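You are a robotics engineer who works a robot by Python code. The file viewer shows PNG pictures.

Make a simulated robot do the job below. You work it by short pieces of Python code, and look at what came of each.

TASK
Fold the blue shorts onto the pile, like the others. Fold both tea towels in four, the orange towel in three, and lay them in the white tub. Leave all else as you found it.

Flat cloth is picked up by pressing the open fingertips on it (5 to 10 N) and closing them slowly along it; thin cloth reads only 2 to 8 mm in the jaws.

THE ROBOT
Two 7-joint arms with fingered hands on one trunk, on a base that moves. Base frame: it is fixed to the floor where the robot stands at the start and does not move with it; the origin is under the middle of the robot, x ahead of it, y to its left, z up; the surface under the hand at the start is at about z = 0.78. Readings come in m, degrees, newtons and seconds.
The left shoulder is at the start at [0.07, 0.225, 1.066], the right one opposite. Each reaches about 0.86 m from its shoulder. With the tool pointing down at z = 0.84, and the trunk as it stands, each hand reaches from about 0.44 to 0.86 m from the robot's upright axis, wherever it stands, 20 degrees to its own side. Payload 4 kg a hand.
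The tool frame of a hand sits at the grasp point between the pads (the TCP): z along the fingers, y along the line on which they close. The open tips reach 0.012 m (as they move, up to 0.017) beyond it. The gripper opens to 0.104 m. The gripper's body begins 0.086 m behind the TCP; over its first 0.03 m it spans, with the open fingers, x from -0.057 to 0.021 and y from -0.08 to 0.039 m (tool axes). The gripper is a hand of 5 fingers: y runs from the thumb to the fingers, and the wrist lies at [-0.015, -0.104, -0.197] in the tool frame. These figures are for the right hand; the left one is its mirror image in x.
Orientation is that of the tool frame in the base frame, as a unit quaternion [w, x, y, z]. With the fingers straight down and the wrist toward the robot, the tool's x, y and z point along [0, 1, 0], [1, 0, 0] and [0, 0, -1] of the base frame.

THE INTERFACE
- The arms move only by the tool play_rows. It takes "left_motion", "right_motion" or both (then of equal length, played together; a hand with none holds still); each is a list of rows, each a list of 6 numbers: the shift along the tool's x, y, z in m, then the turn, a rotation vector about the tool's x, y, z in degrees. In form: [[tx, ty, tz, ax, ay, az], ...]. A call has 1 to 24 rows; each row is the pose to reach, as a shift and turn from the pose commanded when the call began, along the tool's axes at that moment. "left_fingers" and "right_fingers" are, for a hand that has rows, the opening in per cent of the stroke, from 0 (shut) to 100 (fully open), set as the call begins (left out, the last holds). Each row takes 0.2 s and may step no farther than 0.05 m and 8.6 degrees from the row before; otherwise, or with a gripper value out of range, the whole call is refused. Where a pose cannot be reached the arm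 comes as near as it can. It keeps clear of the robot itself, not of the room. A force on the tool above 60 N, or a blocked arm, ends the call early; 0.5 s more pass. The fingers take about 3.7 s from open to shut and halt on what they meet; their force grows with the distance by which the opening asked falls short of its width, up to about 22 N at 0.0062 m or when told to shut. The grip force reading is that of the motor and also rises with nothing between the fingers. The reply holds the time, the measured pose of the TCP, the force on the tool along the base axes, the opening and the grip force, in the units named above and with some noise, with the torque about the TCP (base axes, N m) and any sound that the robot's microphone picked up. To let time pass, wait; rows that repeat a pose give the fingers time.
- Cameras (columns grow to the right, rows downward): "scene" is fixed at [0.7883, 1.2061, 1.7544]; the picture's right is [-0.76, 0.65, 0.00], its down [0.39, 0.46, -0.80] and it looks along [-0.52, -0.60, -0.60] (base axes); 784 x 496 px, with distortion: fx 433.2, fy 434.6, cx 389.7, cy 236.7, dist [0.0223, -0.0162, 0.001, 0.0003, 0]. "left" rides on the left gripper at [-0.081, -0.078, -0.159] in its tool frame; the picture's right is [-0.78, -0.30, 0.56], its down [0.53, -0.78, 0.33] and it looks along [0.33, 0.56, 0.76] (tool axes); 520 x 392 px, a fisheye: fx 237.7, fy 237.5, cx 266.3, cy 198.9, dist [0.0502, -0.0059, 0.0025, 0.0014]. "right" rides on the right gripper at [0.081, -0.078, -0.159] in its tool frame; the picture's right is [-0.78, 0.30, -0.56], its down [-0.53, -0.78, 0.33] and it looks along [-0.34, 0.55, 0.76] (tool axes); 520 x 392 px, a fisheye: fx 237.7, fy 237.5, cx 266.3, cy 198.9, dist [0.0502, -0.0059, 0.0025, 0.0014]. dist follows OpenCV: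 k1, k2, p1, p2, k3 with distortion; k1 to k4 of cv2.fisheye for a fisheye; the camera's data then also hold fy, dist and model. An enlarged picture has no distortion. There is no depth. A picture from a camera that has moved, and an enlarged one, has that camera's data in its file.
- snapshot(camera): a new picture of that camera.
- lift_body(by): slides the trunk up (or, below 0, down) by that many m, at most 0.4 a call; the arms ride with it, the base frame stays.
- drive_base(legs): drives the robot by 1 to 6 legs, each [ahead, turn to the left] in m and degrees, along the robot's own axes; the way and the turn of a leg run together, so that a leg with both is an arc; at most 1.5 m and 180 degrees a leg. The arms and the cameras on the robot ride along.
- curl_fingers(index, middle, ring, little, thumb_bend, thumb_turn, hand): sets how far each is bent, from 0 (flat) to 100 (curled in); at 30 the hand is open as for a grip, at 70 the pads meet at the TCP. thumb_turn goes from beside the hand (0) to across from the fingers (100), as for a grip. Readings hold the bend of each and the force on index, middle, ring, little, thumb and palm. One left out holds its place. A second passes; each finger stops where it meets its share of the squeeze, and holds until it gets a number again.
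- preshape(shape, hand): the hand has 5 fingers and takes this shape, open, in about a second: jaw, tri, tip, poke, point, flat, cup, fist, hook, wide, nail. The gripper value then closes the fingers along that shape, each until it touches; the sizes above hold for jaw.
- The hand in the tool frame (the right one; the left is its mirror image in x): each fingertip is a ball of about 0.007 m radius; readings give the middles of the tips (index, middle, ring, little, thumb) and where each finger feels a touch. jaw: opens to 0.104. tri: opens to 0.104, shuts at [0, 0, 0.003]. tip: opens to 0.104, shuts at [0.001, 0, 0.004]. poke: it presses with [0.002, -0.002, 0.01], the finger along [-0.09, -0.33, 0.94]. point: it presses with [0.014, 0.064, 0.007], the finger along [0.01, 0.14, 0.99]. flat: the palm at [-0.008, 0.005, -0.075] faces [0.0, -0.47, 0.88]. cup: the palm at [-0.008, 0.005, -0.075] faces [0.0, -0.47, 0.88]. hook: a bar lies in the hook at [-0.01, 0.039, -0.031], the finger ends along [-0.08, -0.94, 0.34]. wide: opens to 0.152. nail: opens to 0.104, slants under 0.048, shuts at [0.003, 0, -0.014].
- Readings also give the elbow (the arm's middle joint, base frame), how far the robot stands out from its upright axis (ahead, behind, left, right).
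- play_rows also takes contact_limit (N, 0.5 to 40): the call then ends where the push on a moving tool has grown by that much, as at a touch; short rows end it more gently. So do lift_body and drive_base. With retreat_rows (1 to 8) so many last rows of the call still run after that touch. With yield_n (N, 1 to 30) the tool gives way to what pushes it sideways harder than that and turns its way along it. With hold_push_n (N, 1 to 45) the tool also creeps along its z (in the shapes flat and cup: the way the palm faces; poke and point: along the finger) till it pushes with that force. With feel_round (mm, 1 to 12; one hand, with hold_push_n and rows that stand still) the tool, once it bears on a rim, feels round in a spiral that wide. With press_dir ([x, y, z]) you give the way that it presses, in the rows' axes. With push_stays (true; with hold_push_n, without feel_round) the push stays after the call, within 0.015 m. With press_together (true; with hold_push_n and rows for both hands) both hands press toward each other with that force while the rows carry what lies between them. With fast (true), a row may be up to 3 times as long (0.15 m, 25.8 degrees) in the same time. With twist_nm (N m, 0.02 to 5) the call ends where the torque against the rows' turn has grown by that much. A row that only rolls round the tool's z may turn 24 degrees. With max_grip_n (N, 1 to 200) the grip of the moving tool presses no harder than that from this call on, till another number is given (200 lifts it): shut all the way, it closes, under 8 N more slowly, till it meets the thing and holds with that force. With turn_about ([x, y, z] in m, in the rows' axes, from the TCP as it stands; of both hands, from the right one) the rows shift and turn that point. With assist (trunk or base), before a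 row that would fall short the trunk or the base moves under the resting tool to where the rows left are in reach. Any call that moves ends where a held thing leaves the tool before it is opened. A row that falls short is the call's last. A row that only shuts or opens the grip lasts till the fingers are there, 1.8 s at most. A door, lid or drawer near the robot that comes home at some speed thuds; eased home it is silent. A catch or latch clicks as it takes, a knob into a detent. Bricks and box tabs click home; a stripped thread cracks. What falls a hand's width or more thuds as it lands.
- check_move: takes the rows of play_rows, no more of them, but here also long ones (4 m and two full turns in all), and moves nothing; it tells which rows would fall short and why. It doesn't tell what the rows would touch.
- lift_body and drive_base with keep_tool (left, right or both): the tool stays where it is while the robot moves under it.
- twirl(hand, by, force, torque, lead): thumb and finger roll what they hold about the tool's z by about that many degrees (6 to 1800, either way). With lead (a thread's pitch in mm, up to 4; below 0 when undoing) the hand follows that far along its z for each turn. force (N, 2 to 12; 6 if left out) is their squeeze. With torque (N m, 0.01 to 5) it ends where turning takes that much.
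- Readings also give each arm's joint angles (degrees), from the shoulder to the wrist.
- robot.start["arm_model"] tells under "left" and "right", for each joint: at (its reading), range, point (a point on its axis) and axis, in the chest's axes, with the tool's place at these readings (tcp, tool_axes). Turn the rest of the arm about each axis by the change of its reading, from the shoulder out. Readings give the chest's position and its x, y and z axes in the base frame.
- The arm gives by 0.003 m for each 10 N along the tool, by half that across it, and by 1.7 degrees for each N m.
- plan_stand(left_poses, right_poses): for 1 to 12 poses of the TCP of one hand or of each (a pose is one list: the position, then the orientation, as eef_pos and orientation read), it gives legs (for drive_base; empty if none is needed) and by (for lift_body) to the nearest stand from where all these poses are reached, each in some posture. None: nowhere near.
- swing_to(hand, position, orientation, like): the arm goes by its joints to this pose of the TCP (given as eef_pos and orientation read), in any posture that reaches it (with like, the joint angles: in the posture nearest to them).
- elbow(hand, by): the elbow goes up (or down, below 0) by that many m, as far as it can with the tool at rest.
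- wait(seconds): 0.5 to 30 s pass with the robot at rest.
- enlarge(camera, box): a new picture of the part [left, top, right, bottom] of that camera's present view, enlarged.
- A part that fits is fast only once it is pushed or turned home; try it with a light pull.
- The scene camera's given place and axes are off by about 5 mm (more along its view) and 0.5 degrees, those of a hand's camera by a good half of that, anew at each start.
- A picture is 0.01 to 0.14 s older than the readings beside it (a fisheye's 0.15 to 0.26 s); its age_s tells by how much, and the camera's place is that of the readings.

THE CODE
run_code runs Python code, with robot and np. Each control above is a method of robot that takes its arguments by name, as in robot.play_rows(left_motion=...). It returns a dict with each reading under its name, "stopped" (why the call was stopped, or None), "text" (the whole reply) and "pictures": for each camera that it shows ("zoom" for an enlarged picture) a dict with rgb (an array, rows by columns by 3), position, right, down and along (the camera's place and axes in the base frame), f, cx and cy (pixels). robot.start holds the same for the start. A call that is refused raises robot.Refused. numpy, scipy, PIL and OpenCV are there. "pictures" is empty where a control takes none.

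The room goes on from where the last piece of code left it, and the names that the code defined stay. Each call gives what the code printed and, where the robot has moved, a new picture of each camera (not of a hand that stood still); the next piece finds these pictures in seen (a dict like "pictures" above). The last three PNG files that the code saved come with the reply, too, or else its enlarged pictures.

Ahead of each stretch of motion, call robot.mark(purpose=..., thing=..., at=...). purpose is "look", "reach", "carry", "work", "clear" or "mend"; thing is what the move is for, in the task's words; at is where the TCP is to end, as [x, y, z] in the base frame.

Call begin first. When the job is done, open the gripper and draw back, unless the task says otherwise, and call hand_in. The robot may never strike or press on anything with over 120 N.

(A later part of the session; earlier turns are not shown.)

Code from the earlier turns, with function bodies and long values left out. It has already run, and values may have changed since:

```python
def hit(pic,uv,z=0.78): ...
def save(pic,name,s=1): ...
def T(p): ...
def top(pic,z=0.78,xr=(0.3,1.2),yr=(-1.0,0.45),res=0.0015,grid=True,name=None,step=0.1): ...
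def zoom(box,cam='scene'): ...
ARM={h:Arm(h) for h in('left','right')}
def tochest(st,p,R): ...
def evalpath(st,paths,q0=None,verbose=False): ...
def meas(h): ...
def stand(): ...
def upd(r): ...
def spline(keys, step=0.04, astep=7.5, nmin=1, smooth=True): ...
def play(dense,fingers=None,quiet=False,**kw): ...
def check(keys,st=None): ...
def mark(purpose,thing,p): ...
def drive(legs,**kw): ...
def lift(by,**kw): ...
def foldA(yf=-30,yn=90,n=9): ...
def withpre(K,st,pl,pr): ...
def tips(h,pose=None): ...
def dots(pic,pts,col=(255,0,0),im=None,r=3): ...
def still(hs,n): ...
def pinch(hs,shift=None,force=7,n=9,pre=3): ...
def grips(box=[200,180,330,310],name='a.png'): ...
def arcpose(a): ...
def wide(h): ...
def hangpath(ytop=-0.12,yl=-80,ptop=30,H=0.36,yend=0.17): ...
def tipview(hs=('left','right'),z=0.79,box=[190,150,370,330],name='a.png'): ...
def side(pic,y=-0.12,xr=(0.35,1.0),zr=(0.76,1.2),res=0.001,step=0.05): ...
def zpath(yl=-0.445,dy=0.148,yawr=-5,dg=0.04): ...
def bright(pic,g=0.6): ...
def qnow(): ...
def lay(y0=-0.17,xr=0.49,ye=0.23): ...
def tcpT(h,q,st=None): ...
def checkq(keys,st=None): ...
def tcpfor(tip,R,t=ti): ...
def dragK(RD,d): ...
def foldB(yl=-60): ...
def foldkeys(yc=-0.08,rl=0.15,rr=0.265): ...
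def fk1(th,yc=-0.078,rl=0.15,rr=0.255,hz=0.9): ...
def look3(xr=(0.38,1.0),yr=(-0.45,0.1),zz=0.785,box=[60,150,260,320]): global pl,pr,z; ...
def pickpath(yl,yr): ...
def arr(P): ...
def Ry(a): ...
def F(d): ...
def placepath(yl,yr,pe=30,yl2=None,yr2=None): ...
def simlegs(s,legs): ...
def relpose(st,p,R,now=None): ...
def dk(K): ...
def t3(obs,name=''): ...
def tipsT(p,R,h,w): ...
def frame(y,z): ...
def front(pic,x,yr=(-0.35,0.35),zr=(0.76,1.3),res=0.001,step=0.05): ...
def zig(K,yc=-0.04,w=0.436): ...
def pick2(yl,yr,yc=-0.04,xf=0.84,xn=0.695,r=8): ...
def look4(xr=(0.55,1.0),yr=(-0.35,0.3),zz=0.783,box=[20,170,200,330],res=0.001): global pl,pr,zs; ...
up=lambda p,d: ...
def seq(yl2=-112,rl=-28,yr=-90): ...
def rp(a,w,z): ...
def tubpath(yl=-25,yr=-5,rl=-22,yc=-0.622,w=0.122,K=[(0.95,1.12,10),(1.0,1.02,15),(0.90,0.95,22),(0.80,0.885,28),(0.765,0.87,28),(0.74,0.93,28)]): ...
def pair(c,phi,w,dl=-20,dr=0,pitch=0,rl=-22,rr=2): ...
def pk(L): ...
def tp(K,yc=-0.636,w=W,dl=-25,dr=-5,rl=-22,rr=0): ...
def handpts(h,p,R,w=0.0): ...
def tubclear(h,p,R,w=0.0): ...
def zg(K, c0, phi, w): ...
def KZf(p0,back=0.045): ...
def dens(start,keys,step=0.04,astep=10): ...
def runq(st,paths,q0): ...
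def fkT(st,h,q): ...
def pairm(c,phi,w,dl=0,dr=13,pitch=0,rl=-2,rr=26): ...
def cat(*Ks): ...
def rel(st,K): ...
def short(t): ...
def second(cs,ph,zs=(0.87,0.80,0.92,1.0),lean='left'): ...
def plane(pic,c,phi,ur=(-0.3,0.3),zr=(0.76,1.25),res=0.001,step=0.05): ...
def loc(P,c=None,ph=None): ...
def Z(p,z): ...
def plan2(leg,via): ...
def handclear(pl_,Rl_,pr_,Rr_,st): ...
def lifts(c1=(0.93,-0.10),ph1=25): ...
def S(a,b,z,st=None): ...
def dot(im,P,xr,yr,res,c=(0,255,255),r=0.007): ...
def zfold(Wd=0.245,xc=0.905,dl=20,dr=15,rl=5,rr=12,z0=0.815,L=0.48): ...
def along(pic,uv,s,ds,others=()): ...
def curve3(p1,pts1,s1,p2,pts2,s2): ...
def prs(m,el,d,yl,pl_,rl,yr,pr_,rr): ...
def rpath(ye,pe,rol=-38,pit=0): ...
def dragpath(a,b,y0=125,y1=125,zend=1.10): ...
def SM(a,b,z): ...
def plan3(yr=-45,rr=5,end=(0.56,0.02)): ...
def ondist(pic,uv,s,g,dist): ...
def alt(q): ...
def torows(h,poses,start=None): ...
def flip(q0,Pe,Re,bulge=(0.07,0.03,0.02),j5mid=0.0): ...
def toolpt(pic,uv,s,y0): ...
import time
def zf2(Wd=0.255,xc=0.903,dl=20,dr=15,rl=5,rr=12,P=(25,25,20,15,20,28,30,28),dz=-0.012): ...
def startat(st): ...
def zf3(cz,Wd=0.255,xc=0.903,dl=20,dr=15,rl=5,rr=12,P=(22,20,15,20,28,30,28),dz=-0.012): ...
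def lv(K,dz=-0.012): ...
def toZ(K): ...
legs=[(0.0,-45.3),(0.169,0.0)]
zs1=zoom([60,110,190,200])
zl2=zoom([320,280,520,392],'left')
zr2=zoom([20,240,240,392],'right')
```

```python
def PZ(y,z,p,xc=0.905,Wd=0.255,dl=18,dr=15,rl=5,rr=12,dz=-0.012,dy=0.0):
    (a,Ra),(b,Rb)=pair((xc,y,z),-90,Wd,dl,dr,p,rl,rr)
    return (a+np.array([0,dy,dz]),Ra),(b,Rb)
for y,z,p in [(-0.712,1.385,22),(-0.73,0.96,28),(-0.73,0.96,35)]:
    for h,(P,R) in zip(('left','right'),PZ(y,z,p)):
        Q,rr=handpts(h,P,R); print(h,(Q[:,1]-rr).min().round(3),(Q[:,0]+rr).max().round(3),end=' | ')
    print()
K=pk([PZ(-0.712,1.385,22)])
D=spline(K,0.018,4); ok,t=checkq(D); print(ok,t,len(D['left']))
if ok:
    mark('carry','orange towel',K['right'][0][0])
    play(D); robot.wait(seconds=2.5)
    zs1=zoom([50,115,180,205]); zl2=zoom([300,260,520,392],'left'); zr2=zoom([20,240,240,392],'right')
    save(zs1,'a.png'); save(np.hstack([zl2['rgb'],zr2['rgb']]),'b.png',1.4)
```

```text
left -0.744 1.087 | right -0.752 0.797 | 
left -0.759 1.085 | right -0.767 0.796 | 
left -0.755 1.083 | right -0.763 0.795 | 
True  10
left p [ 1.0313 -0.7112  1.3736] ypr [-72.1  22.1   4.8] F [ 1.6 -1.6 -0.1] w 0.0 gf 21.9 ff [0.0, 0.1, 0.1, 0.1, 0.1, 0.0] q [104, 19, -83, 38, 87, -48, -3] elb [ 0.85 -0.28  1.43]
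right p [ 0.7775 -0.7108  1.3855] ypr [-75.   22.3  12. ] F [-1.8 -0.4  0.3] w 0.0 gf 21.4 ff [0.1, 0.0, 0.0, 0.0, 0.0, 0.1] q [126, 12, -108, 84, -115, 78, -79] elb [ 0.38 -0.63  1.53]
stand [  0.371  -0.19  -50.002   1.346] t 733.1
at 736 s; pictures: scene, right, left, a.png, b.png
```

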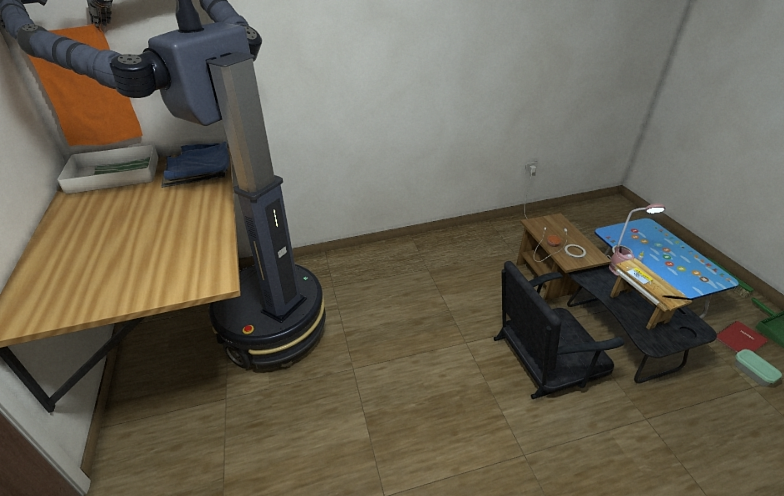

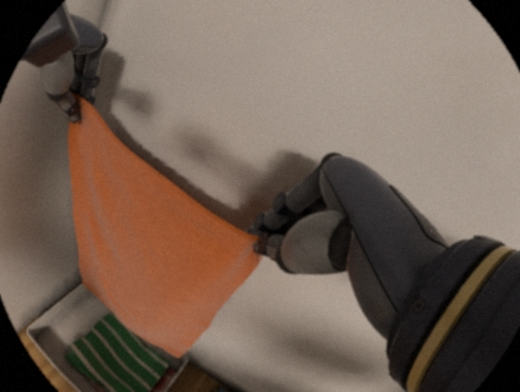

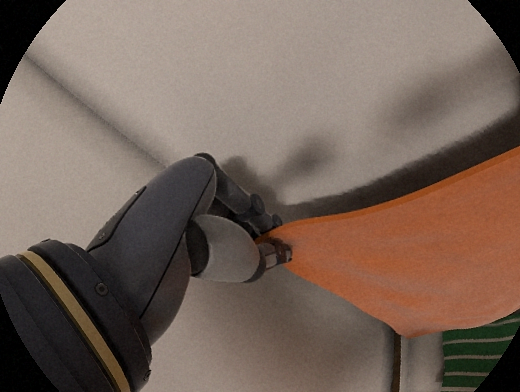

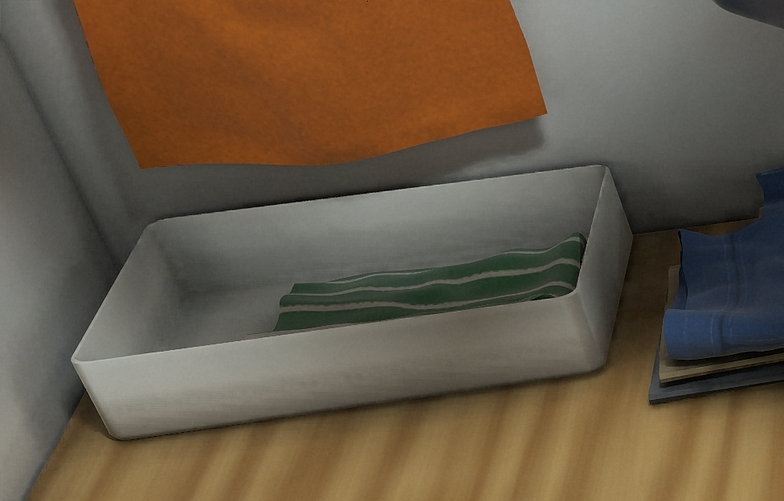

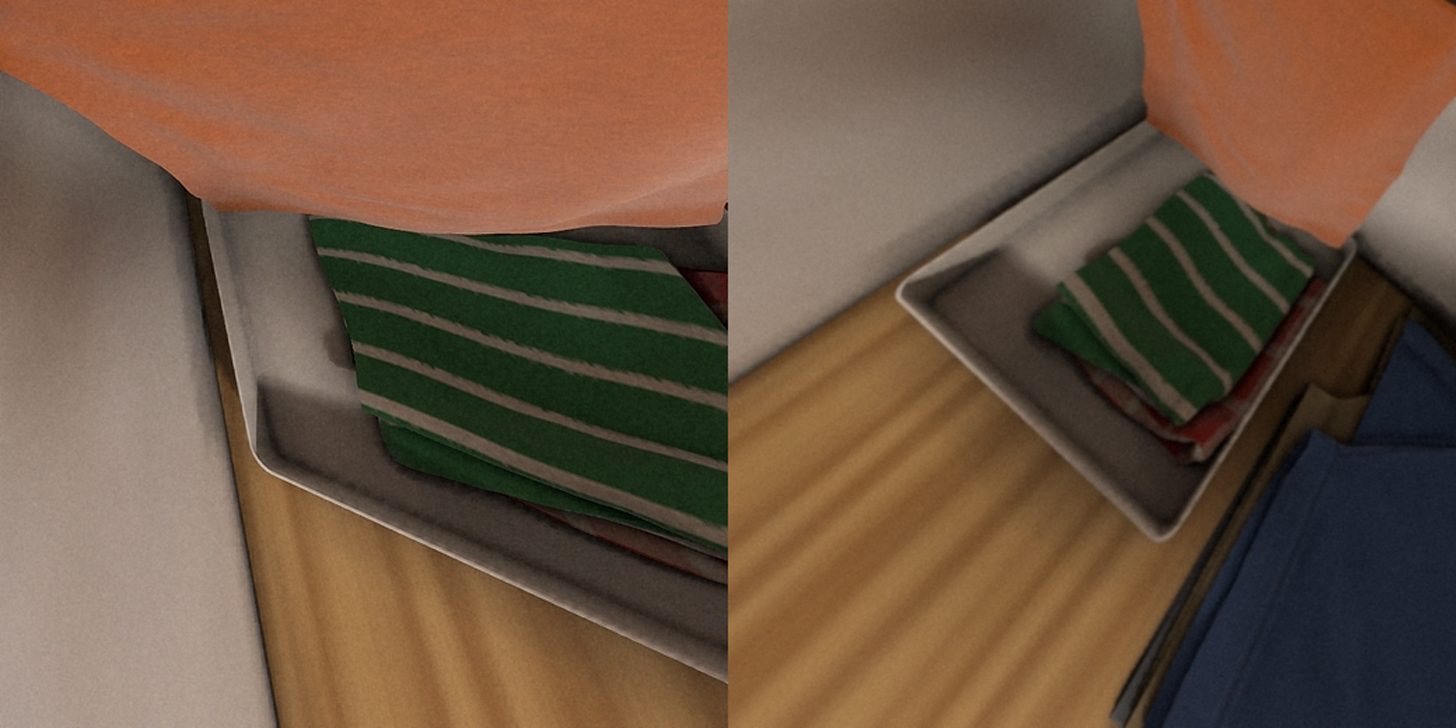

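```python
BL=t3([(zs1,(138,168),1),(zl2,(200,198),1.4),(zr2,(1146-728,120),1.4)],'BL')
BR=t3([(zs1,(547,113),1),(zr2,(1340-728,246),1.4)],'BR')
t3([(zs1,(547,113),1),(zr2,(1340-728,246),1.4),(zl2,(722,222),1.4)],'BR3')
e=curve3(zs1,[(138,168),(230,165),(320,164),(370,158),(420,145),(480,127),(547,113)],1,zl2,[(300,214),(400,226),(500,233),(600,229)],1.4)
print('green')
t3([(zl2,(668,253),1.4),(zr2,(1314-728,268),1.4)],'near right')
t3([(zl2,(360,402),1.4),(zr2,(1060-728,285),1.4)],'far left')
t3([(zl2,(322,252),1.4),(zr2,(1152-728,218),1.4)],'far stripe2')
t3([(zl2,(335,294),1.4),(zr2,(1113-728,249),1.4)],'far stripe3')
save(np.hstack([top(p,0.815,(0.68,1.14),(-0.82,-0.46),0.0008,step=0.05) for p in (zl2,zr2)]),'a.png')
```

```text
BL [ 1.0534 -0.7137  0.9175] [0.0063 0.0079 0.0067]
BR [ 0.7563 -0.7292  0.9145] [0.0023 0.0023]
BR3 [ 0.7551 -0.728   0.9157] [0.0014 0.0034 0.0021]
(300, 214) [ 0.974 -0.713  0.909] [0.0002 0.0002]
(400, 226) [ 0.905 -0.711  0.903] [0.0002 0.0002]
(500, 233) [ 0.85  -0.712  0.908] [0.0002 0.0002]
(600, 229) [ 0.802 -0.719  0.914] [0.0004 0.0004]
green
near right [ 0.7672 -0.7171  0.8372] [0.003 0.003]
far left [ 0.9897 -0.5806  0.8189] [0.0018 0.0018]
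far stripe2 [ 0.9807 -0.6786  0.8039] [0.017 0.017]
far stripe3 [ 0.9815 -0.6403  0.8129] [0.0191 0.0191]
at 736 s; pictures: a.png
```

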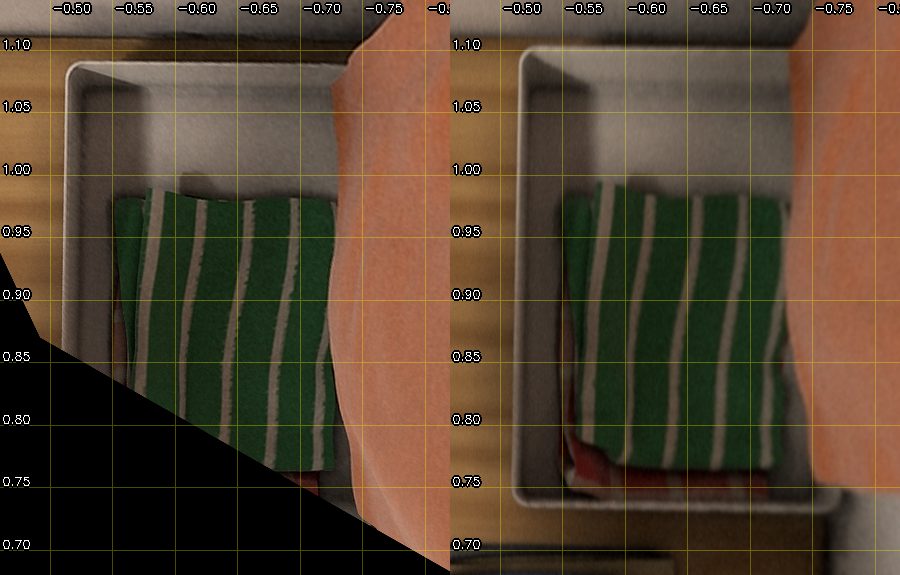

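```python
QN=qnow(); s=stand(); stL=(s[0],s[1],s[2],s[3]-0.088); st0=s
KK=pk([PZ(-0.62,1.215,20),PZ(-0.53,1.122,15),PZ(-0.63,1.05,22),PZ(-0.728,0.965,30),PZ(-0.65,0.915,30),PZ(-0.57,0.87,28)])
D=dens(startat(stL),KK,0.05,12); print(len(D['left']),F(evalpath(stL,D,QN)))
ok,t=checkq(D,stL); print(ok,t)
if ok:
    mark('work','orange towel',meas('right')[0]-np.array([0,0,0.088]))
    lift(-0.088); time.sleep(1)
    zs1=zoom([50,125,180,205]); zl2=zoom([300,260,520,392],'left'); zr2=zoom([20,240,240,392],'right')
    save(zs1,'a.png'); save(np.hstack([zl2['rgb'],zr2['rgb']]),'b.png',1.4)
```

```text
16 {'err': 0.0002, 'arms': 0.074, 'chest': 0.032, 'margin': 8.0, 'elb_y': -0.66, 'elb_z': 1.06}
True 
left p [ 1.0314 -0.711   1.2871] ypr [-72.1  22.2   4.9] F [ 2.  -0.8 -1.1] w 0.0 gf 21.9 ff [0.0, 0.0, 0.0, 0.0, 0.1, 0.0] q [104, 19, -84, 38, 88, -48, -3] elb [ 0.85 -0.28  1.34]
right p [ 0.7763 -0.7104  1.2987] ypr [-75.   22.3  12.2] F [-0.3 -0.9 -0.7] w 0.0 gf 22.2 ff [0.0, 0.0, 0.0, 0.1, 0.1, 0.0] q [126, 12, -108, 84, -114, 78, -79] elb [ 0.37 -0.63  1.45]
stand [  0.37   -0.19  -50.002   1.259] t 738.8
at 740 s; pictures: scene, right, left, a.png, b.png
```

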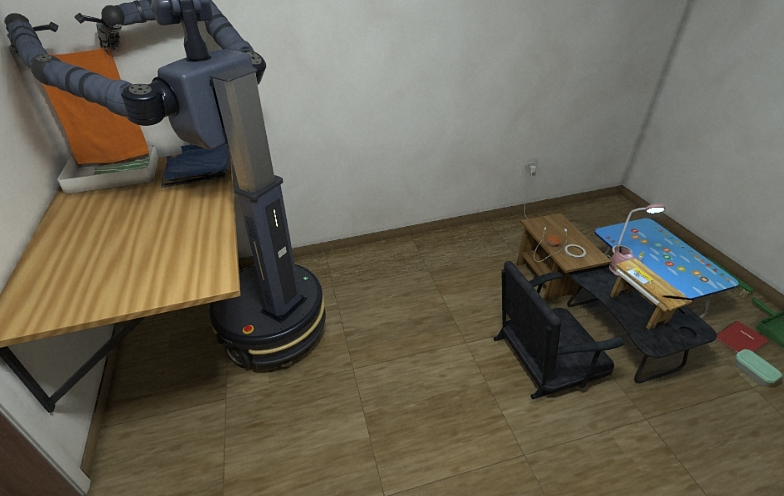

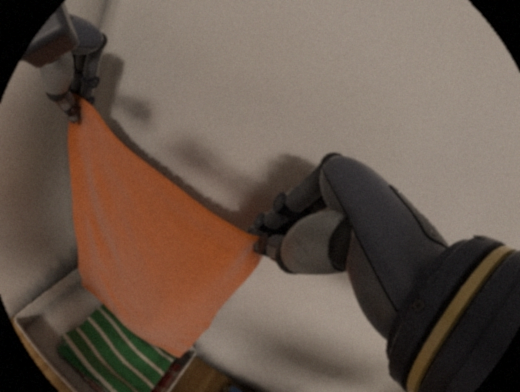

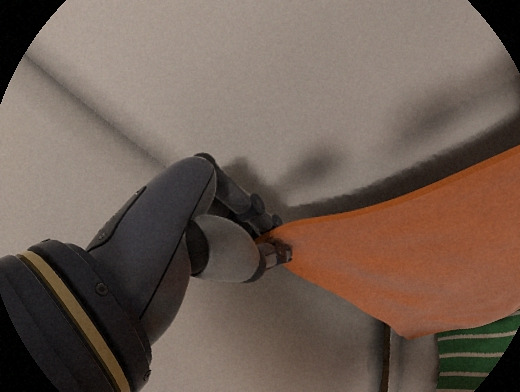

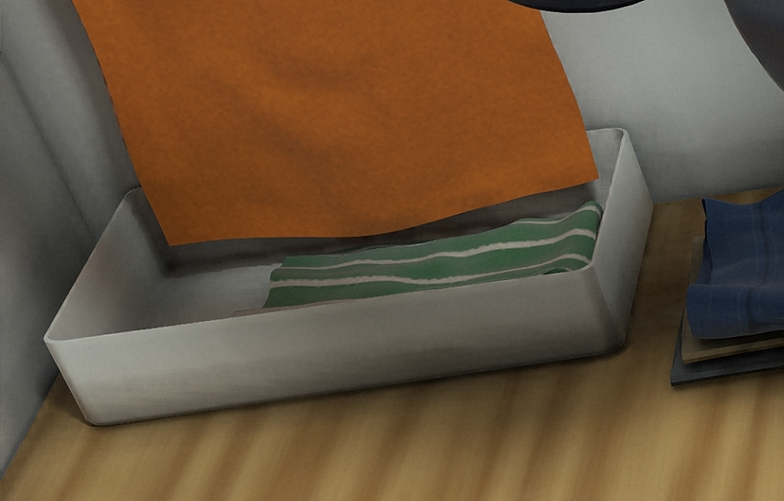

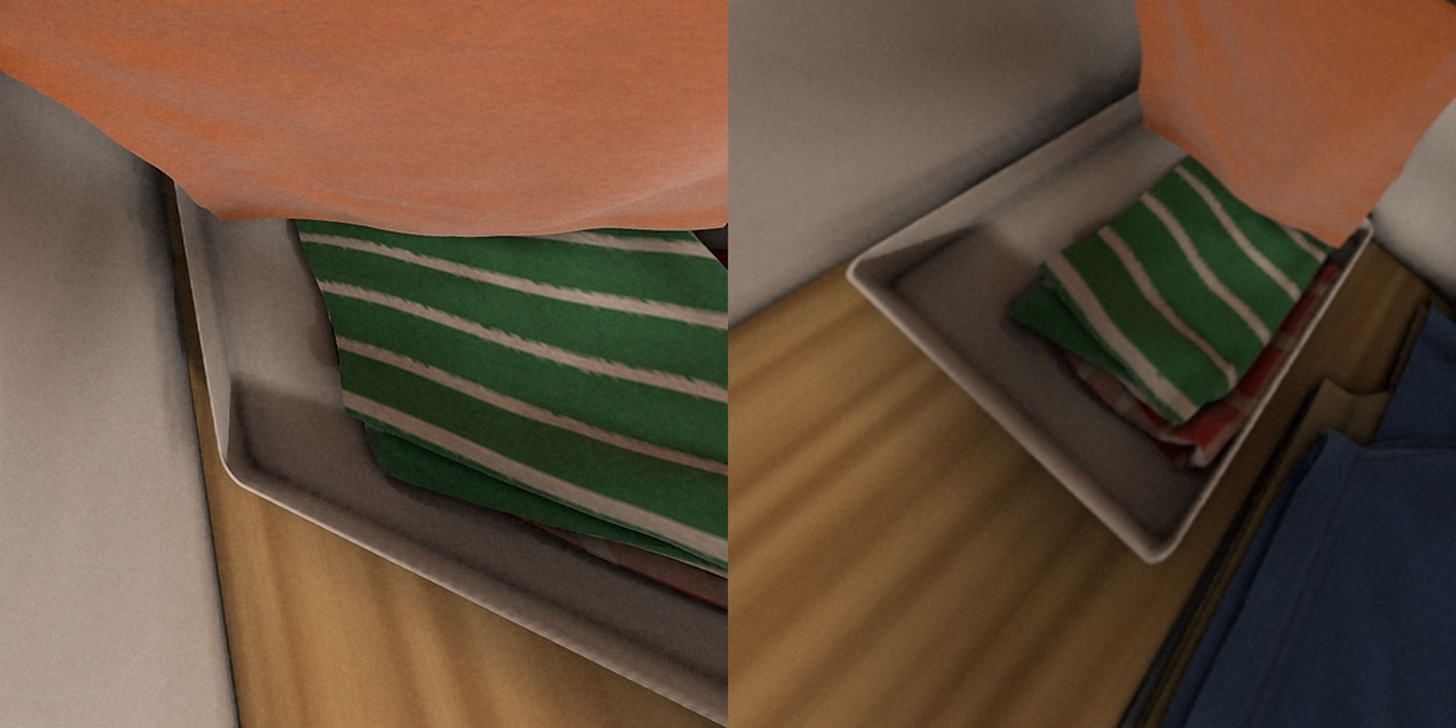

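```python
K1=pk([PZ(-0.707,1.286,22),PZ(-0.685,1.262,21),PZ(-0.62,1.202,19),PZ(-0.535,1.122,16)])
K2=pk([PZ(-0.63,1.05,22),PZ(-0.728,0.965,30),PZ(-0.65,0.915,30),PZ(-0.57,0.87,28)])
print(checkq(spline(cat(K1,K2),0.04,7)))
D=spline(K1,0.015,4); ok,t=checkq(D); print(ok,t,len(D['left']))
if ok:
    mark('work','orange towel',K1['right'][-1][0])
    play(D); time.sleep(1.5)
    zs1=zoom([50,115,180,205]); 
    pl=robot.snapshot(camera='left')['pictures']['left']; pr=robot.snapshot(camera='right')['pictures']['right']
    save(zs1,'a.png'); save(np.hstack([pl['rgb'],pr['rgb']]),'b.png',1.5)
```

```text
(True, '')
True  17
left p [ 1.0324 -0.5344  1.1092] ypr [-71.7  16.    4.9] F [ 2.6 -0.6  0.9] w 0.0 gf 21.6 ff [0.0, 0.0, 0.1, 0.1, 0.0, 0.0] q [93, 56, -92, 88, 73, -40, 18] elb [ 0.92 -0.08  1.27]
right p [ 0.7788 -0.5355  1.122 ] ypr [-74.8  15.7  11.9] F [-1.2 -0.  -0.2] w 0.0 gf 22.0 ff [0.1, 0.1, 0.0, 0.1, 0.1, 0.0] q [110, -2, -105, 100, -122, 94, -50] elb [ 0.47 -0.6   1.37]
stand [  0.371  -0.19  -50.002   1.259] t 745.1
at 746 s; pictures: scene, right, left, a.png, b.png
```

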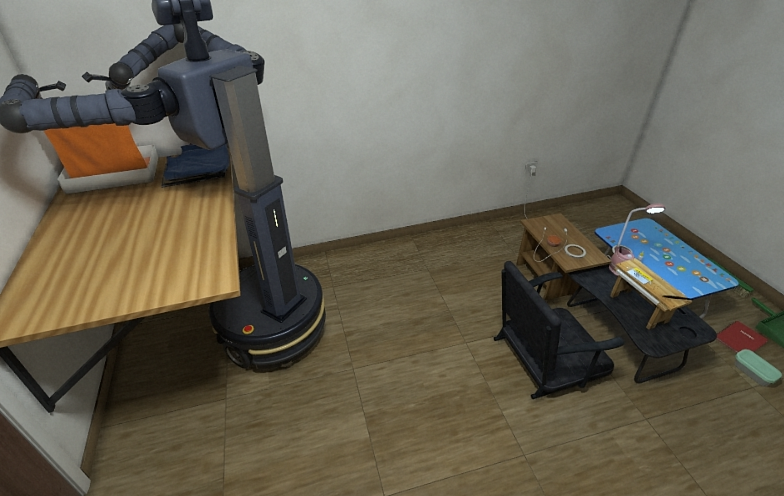

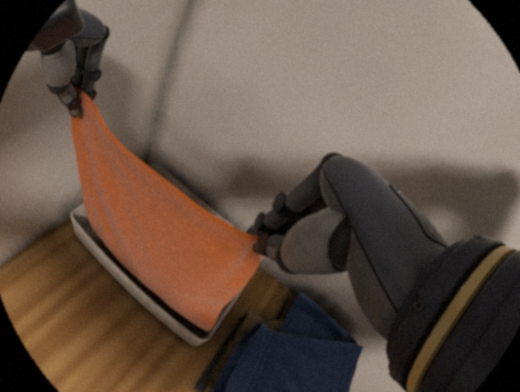

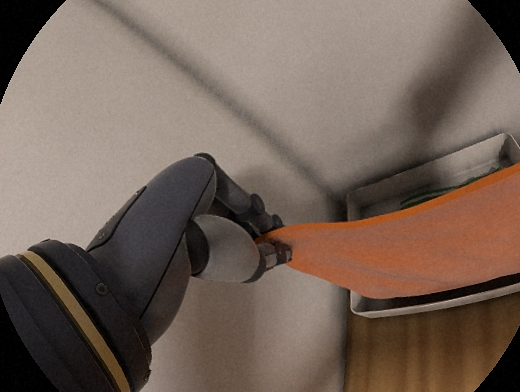

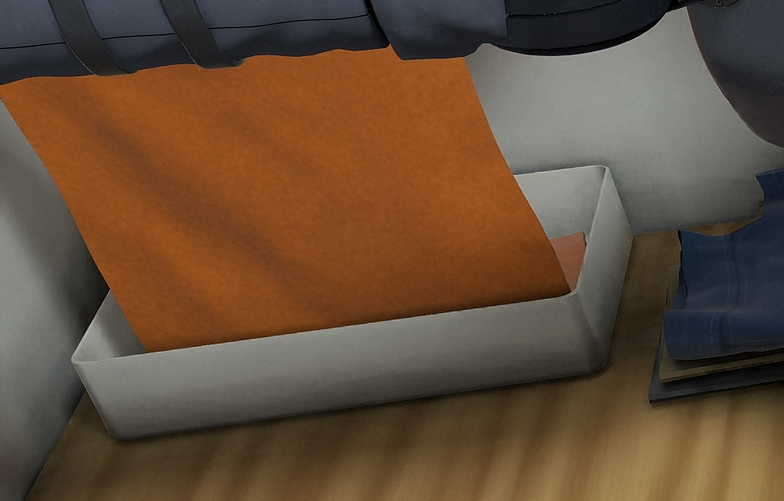

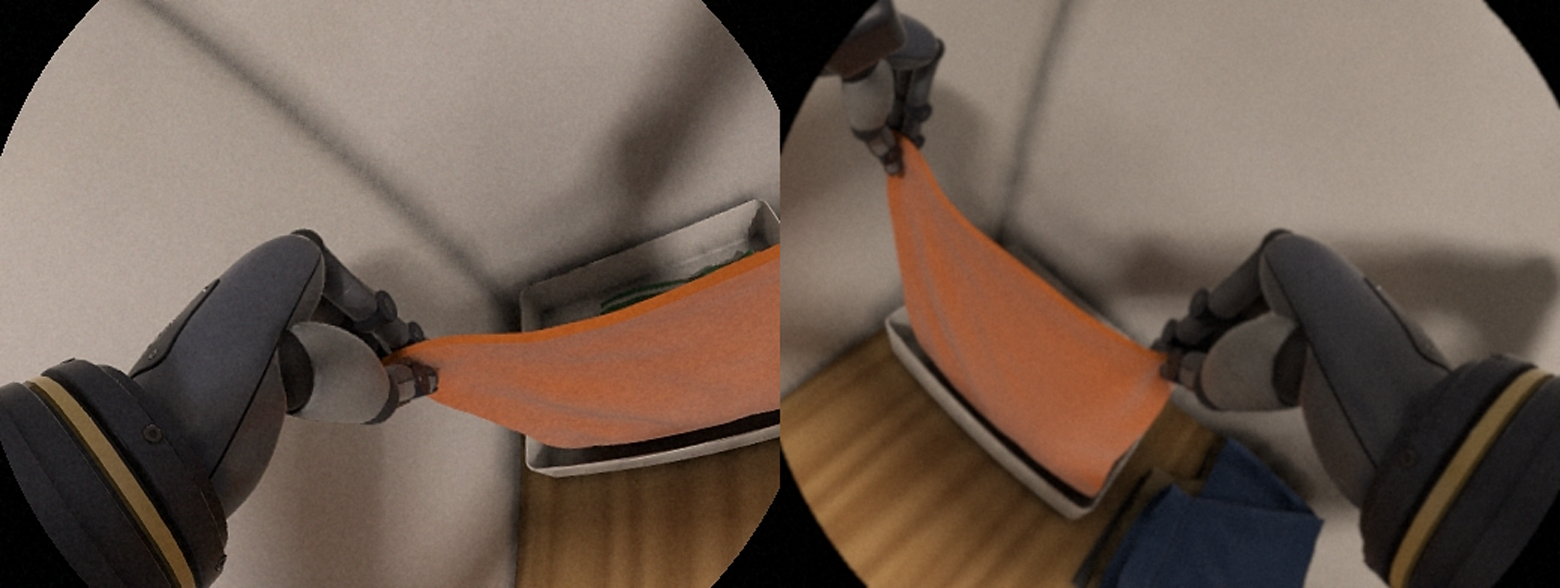

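```python
zl2=zoom([330,120,520,330],'left'); zr2=zoom([60,190,270,360],'right'); zs2=zoom([130,140,165,175])
save(np.hstack([zl2['rgb'],zr2['rgb']]),'b.png',1.4); save(zs2,'a.png')
for z in (0.82,0.83,0.84): print(T(hit(zs1,(585,232),z)).round(3))
save(np.hstack([top(p,0.82,(0.68,1.14),(-0.82,-0.46),0.0008,step=0.05) for p in (zl2,zr2,zs1)]),'c.png')
```

```text
[ 0.752 -0.701  0.82 ]
[ 0.747 -0.679  0.83 ]
[ 0.742 -0.656  0.84 ]
at 746 s; pictures: b.png, a.png, c.png
```

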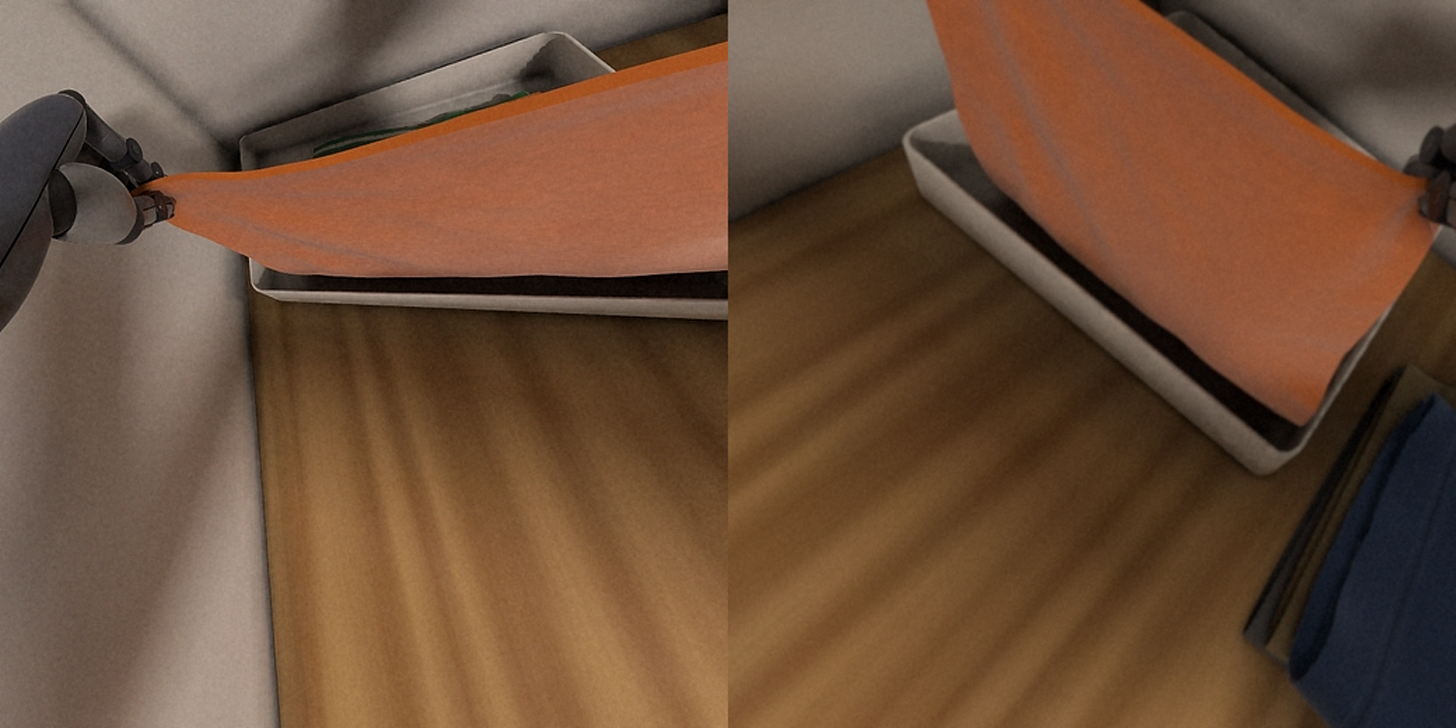

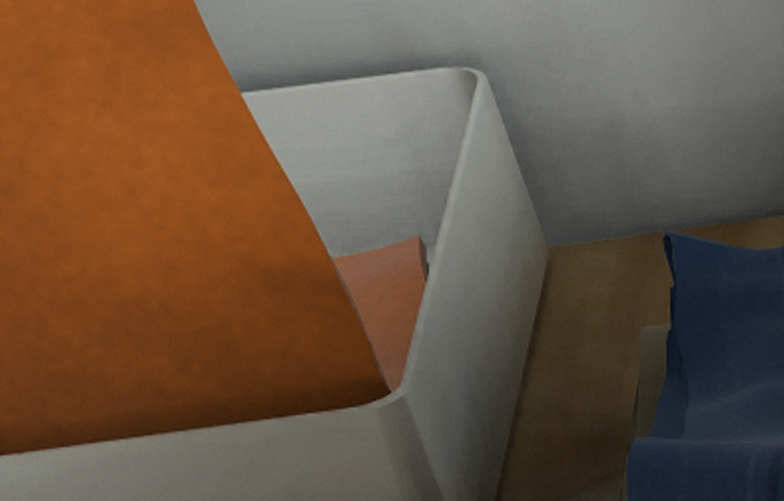

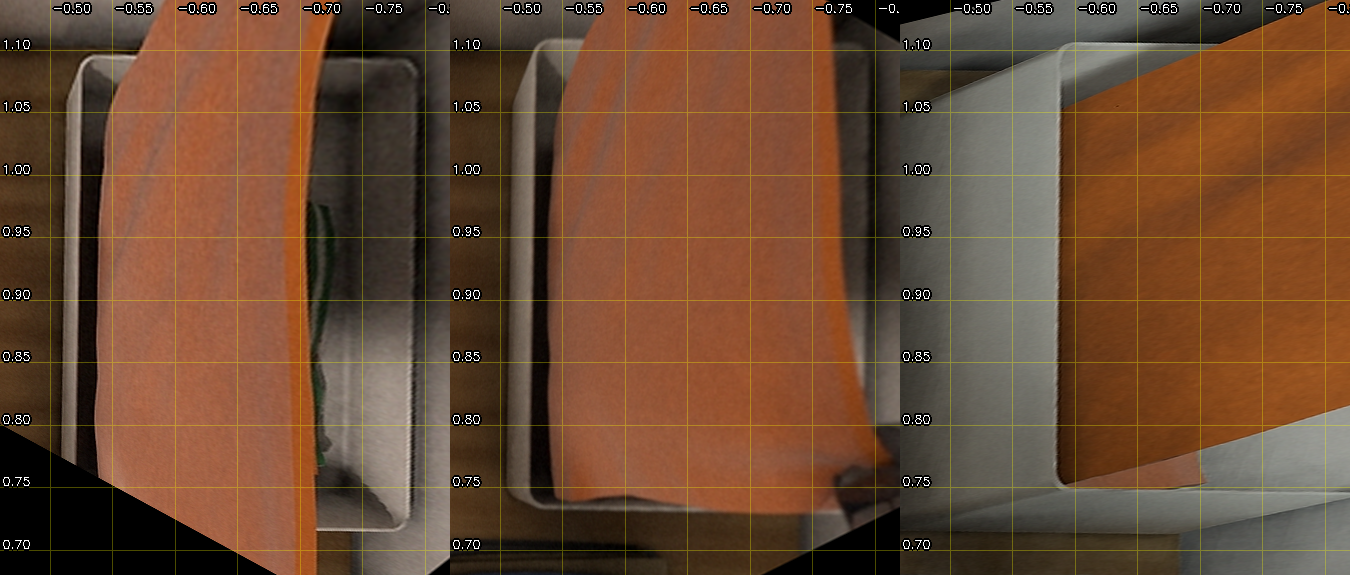

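```python
K1=pk([PZ(-0.575,1.084,18),PZ(-0.64,1.034,23),PZ(-0.70,0.985,28)])
K2=pk([PZ(-0.728,0.96,31),PZ(-0.65,0.915,30),PZ(-0.57,0.87,28)])
print(checkq(spline(cat(K1,K2),0.04,7)))
D=spline(K1,0.015,4); ok,t=checkq(D); print(ok,t,len(D['left']))
if ok:
    mark('work','orange towel',K1['right'][-1][0])
    play(D); time.sleep(1.0)
    zs1=zoom([50,115,180,205]); 
    pl=robot.snapshot(camera='left')['pictures']['left']; pr=robot.snapshot(camera='right')['pictures']['right']
    save(zs1,'a.png'); save(np.hstack([pl['rgb'],pr['rgb']]),'b.png',1.5)
    save(np.hstack([top(p,0.83,(0.68,1.14),(-0.82,-0.46),0.0008,step=0.05) for p in (pl,pr,zs1)]),'c.png')
```

```text
(True, '')
True  15
left p [ 1.0327 -0.6983  0.9716] ypr [-72.   27.9   5.3] F [ 2.  -1.6 -1. ] w 0.0 gf 22.3 ff [0.1, 0.0, 0.1, 0.1, 0.0, 0.0] q [74, 27, -90, 51, 51, -13, 30] elb [ 0.88 -0.24  1.18]
right p [ 0.7782 -0.699   0.984 ] ypr [-74.7  27.6  11.7] F [-0.6  0.2  0.3] w 0.0 gf 22.5 ff [0.0, 0.0, 0.0, 0.0, 0.1, 0.0] q [95, 6, -124, 89, -151, 80, -46] elb [ 0.44 -0.65  1.27]
stand [  0.371  -0.19  -50.002   1.258] t 749.7
at 750 s; pictures: scene, right, left, a.png, b.png, c.png
```

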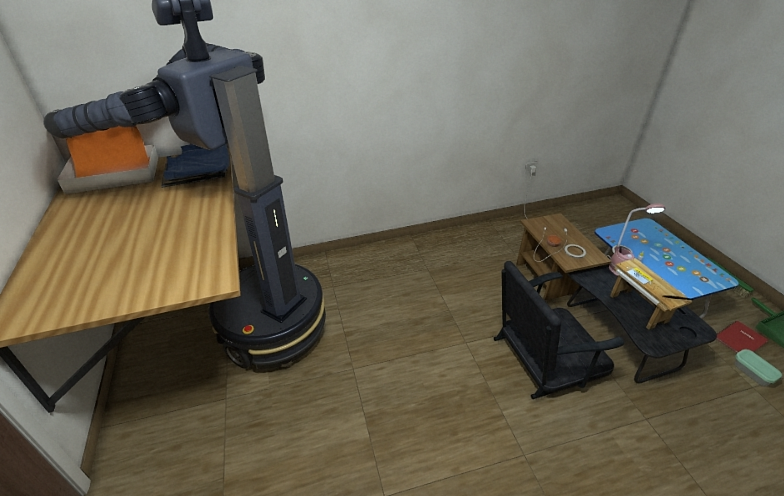

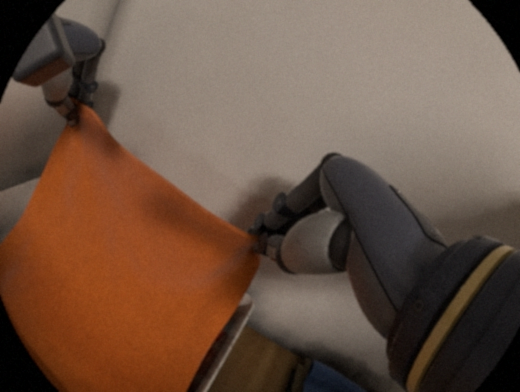

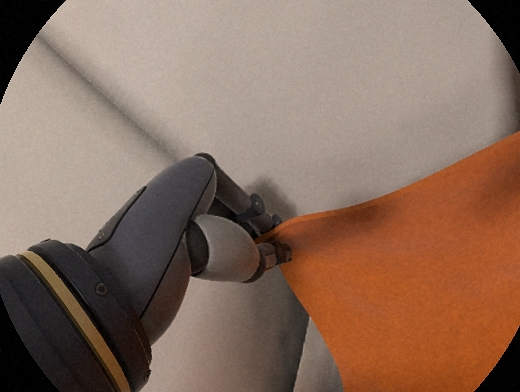

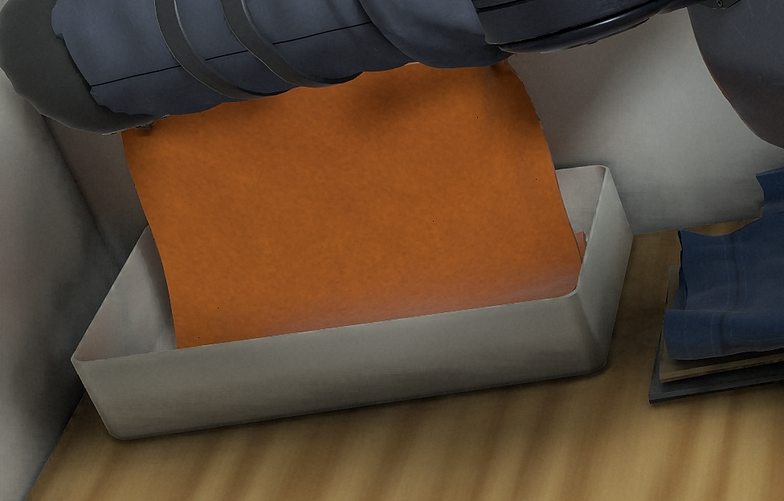

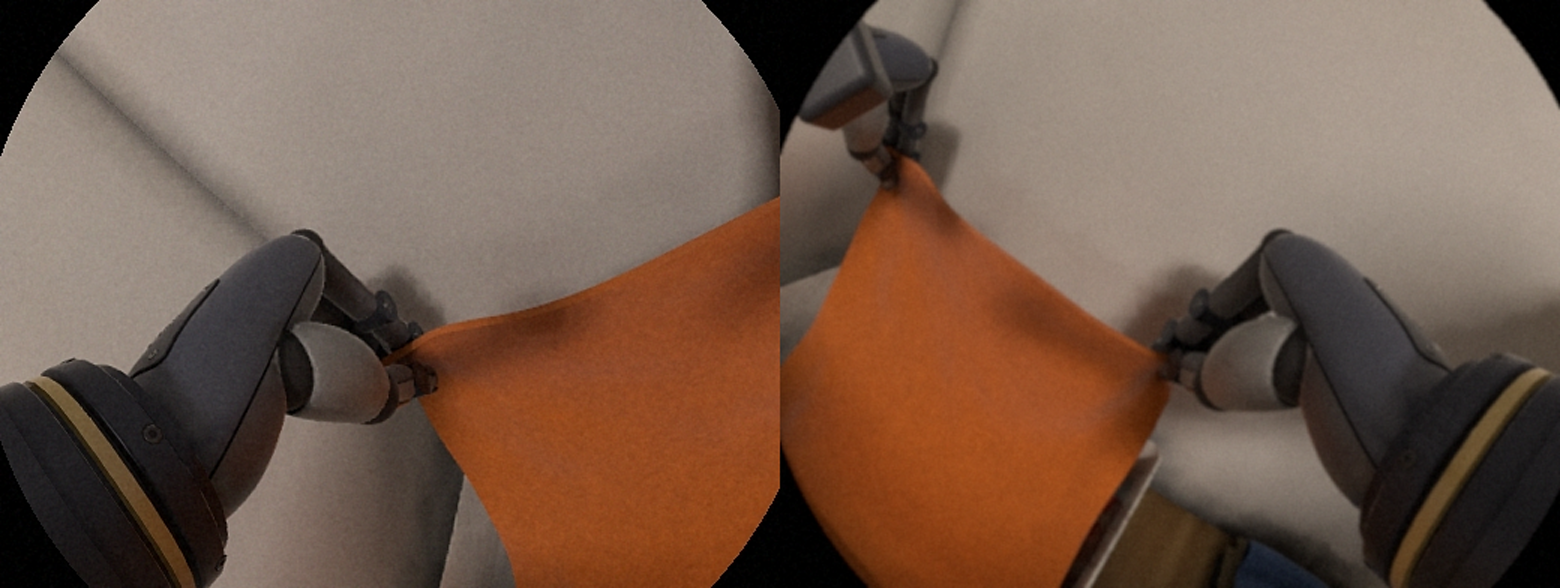

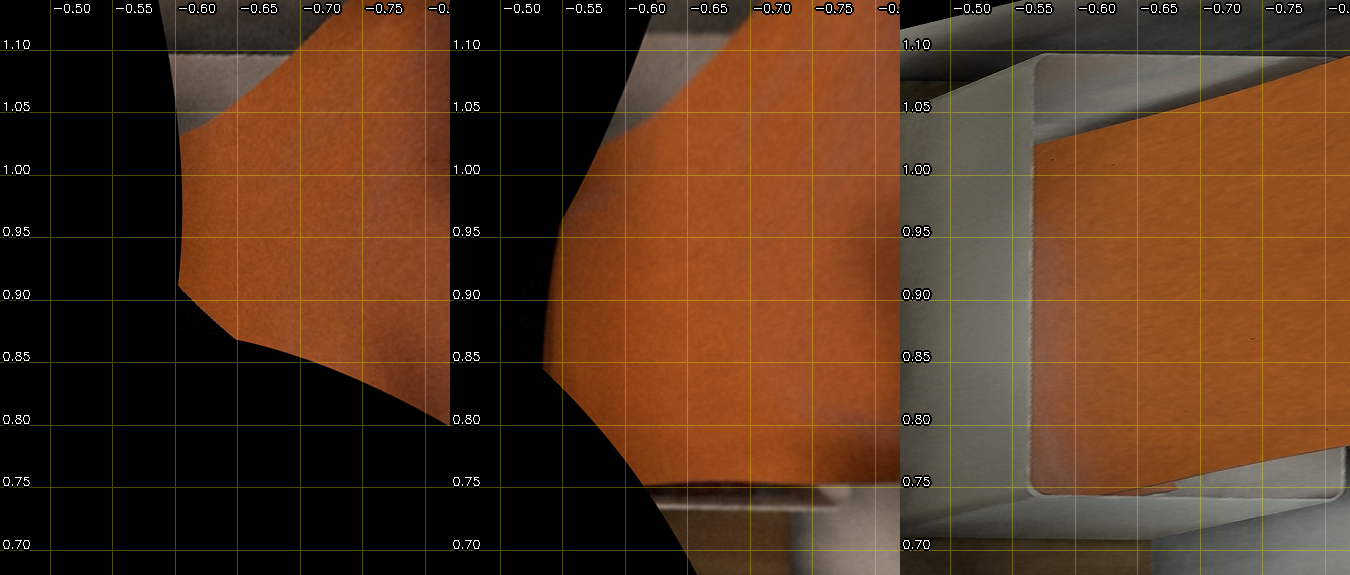

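```python
far=[(122,133),(140,195),(160,260),(172,305),(176,348)]
e=curve3(zs1,far,1,pl,[(428,412),(440,440),(470,480),(500,530),(510,570)],1.5)
print()
e=curve3(zs1,far,1,pr,[(870-780,205),(850-780,245),(830-780,290),(810-780,330),(785-780,363)],1.5)
print()
near=[(506,62),(530,100),(550,155),(568,215),(580,255),(578,285)]
e=curve3(zs1,near,1,pr,[(1170-780,395),(1150-780,440),(1120-780,485),(1085-780,545),(1062-780,582)],1.5)
```

```text
(428, 412) [ 1.039 -0.687  0.94 ] [0.0001 0.0001]
(440, 440) [ 1.037 -0.674  0.927] [0. 0.]
(470, 480) [ 1.038 -0.662  0.893] [0.0001 0.0001]
(500, 530) [ 1.038 -0.639  0.852] [0.0001 0.0001]
(510, 570) [ 1.033 -0.614  0.839] [0. 0.]

(90, 205) [ 1.037 -0.68   0.941] [0.0001 0.0001]
(70, 245) [ 1.036 -0.663  0.909] [0.0001 0.0001]
(50, 290) [ 1.035 -0.641  0.873] [0.0002 0.0002]
(30, 330) [ 1.033 -0.617  0.841] [0. 0.]
(5, 363) [ 1.032 -0.586  0.821] [0.0005 0.0005]

(390, 395) [ 0.766 -0.738  0.93 ] [0. 0.]
(370, 440) [ 0.759 -0.714  0.906] [0. 0.]
(340, 485) [ 0.757 -0.695  0.865] [0. 0.]
(305, 545) [ 0.751 -0.655  0.825] [0. 0.]
(282, 582) [ 0.75  -0.622  0.818] [0. 0.]
at 750 s; pictures: none, as the robot has not moved
```

```python
K1=pk([PZ(-0.712,0.966,30,dz=-0.02),PZ(-0.695,0.945,31,dz=-0.022),PZ(-0.65,0.912,34,dz=-0.014,dy=-0.004),PZ(-0.60,0.892,38,dz=-0.006,dy=-0.008)])
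K2=pk([PZ(-0.56,0.884,40,dz=0,dy=-0.012),PZ(-0.50,0.92,38,dz=0,dy=-0.012),PZ(-0.45,1.0,30,dz=0)])
D=spline(cat(K1,K2),0.03,7); print(checkq(D))
QN=qnow(); print(F(evalpath(stand(),D,QN)))
for h in D:
    print(h,min([tubclear(h,p,R,0.0) for p,R in D[h]],key=lambda a:a[0]), tubclear(h,*K2[h][0],0.02), min((handpts(h,p,R)[0][:,1]-handpts(h,p,R)[1]).min() for p,R in D[h]).round(3))
print(runq(stand(),D,QN))
```

```text
(True, '')
{'err': 0.0002, 'arms': 0.073, 'chest': 0.015, 'margin': 1.0, 'elb_y': -0.65, 'elb_z': 1.04}
left (np.float64(0.0216), 'left', 1) (np.float64(0.0183), 'left', 1) -0.74
right (np.float64(0.0204), 'left', 1) (np.float64(0.0099), 'left', 1) -0.748
{'left': array([ 37.3152,  68.111 , -48.7521,  99.8014,  47.085 , -18.7222,  21.5941]), 'right': array([  91.2574,  -22.    , -117.05  ,   93.5398, -139.8959,  110.7936,  -35.3276])}
at 750 s; pictures: scene
```

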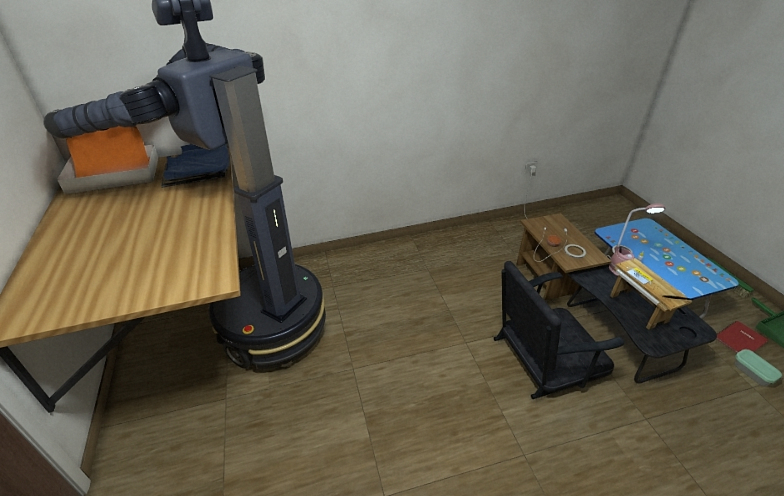

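```python
def mk(PL,PR,dl=18,rl=5):
    Y=[(-0.712,0.966,-0.02,0),(-0.695,0.945,-0.022,0),(-0.65,0.912,-0.014,-0.004),(-0.60,0.892,-0.006,-0.008),(-0.56,0.884,0,-0.012)]
    return {'left':[PZ(y,z,p,dz=dz,dy=dy,dl=dl,rl=rl)[0] for (y,z,dz,dy),p in zip(Y,PL)],'right':[PZ(y,z,p)[1] for (y,z,dz,dy),p in zip(Y,PR)]}
for PL,dl,rl in (((30,31,34,38,40),18,5),((27,27,29,32,34),18,5),((27,27,29,32,34),22,-5)):
    K=mk(PL,(30,31,34,37,38),dl,rl); D=spline(K,0.03,7)
    q=QN['left'].copy(); print(PL,dl,rl)
    for p,R in D['left']:
        q,e=ARM['left'].ik(*tochest(stand(),p,R),q,30,mid=0.1); print(q.round(0),round(e,4))
```

```text
(30, 31, 34, 38, 40) 18 5
[ 71.  22. -87.  43.  54.  -8.  23.] 0.0002
[ 65.  23. -78.  44.  49.  -8.  21.] 0.0001
[ 59.  26. -70.  48.  42.  -7.  20.] 0.0001
[ 54.  28. -64.  52.  38.  -7.  19.] 0.0001
[ 49.  30. -58.  57.  34.  -6.  19.] 0.0
[ 44.  33. -53.  61.  32.  -4.  18.] 0.0
[ 39.  35. -49.  65.  30.  -2.  18.] 0.0
[ 35.  38. -46.  69.  29.  -1.  18.] 0.0
(27, 27, 29, 32, 34) 18 5
[ 72.  21. -89.  42.  65. -11.  15.] 0.0001
[ 67.  22. -80.  43.  61. -12.  10.] 0.0001
[ 62.  25. -73.  47.  53. -12.  11.] 0.0002
[ 57.  28. -67.  52.  48. -12.  13.] 0.0001
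[ 53.  31. -62.  57.  43. -11.  13.] 0.0001
[ 48.  34. -58.  61.  40. -10.  14.] 0.0001
[ 43.  37. -54.  66.  38.  -9.  14.] 0.0
[ 39.  40. -51.  70.  36.  -8.  15.] 0.0
(27, 27, 29, 32, 34) 22 -5
[ 71.  21. -82.  39.  91. -13. -12.] 0.0001
[ 65.  20. -67.  36.  93. -16. -25.] 0.0002
[ 60.  22. -62.  41.  87. -16. -24.] 0.0002
[ 55.  25. -58.  46.  83. -15. -24.] 0.0002
[ 51.  28. -54.  52.  81. -14. -24.] 0.0002
[ 46.  31. -50.  57.  82. -14. -27.] 0.0002
[ 41.  34. -46.  62.  83. -13. -30.] 0.0002
[ 36.  37. -41.  66.  86. -13. -34.] 0.0002
at 750 s; pictures: none, as the robot has not moved
```

```python
K=mk((27,27,29,32,34),(30,31,34,36,37)); K1={h:K[h][:4] for h in K}
K1['left'][-1]=PZ(-0.585,0.888,33,dz=-0.004,dy=-0.009)[0]; K1['right'][-1]=PZ(-0.585,0.888,36)[1]
D=spline(K1,0.014,4); ok,t=checkq(D); print(ok,t,len(D['left']))
if ok:
    mark('work','orange towel',K1['right'][-1][0])
    play(D); time.sleep(1.0)
    zs1=zoom([50,115,180,205]); 
    pl=robot.snapshot(camera='left')['pictures']['left']; pr=robot.snapshot(camera='right')['pictures']['right']
    save(zs1,'a.png'); save(np.hstack([pl['rgb'],pr['rgb']]),'b.png',1.5)
    save(np.hstack([top(p,0.84,(0.68,1.14),(-0.82,-0.46),0.0008,step=0.05) for p in (pl,pr,zs1)]),'c.png')
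```

```text
True  14
left p [ 1.0321 -0.5916  0.8835] ypr [-72.1  32.8   5. ] F [ 2.9 -1.  -0.1] w 0.0 gf 21.8 ff [0.0, 0.0, 0.0, 0.1, 0.0, 0.0] q [46, 39, -60, 66, 25, -8, 31] elb [ 0.86 -0.13  1.08]
right p [ 0.778  -0.5842  0.8873] ypr [-74.7  35.8  11.5] F [-0.9 -1.1 -1.3] w 0.0 gf 22.3 ff [0.0, 0.1, 0.1, 0.0, 0.0, 0.0] q [75, -9, -127, 81, -164, 98, -39] elb [ 0.49 -0.58  1.16]
stand [  0.371  -0.189 -50.002   1.259] t 753.4
at 754 s; pictures: scene, right, left, a.png, b.png, c.png
```

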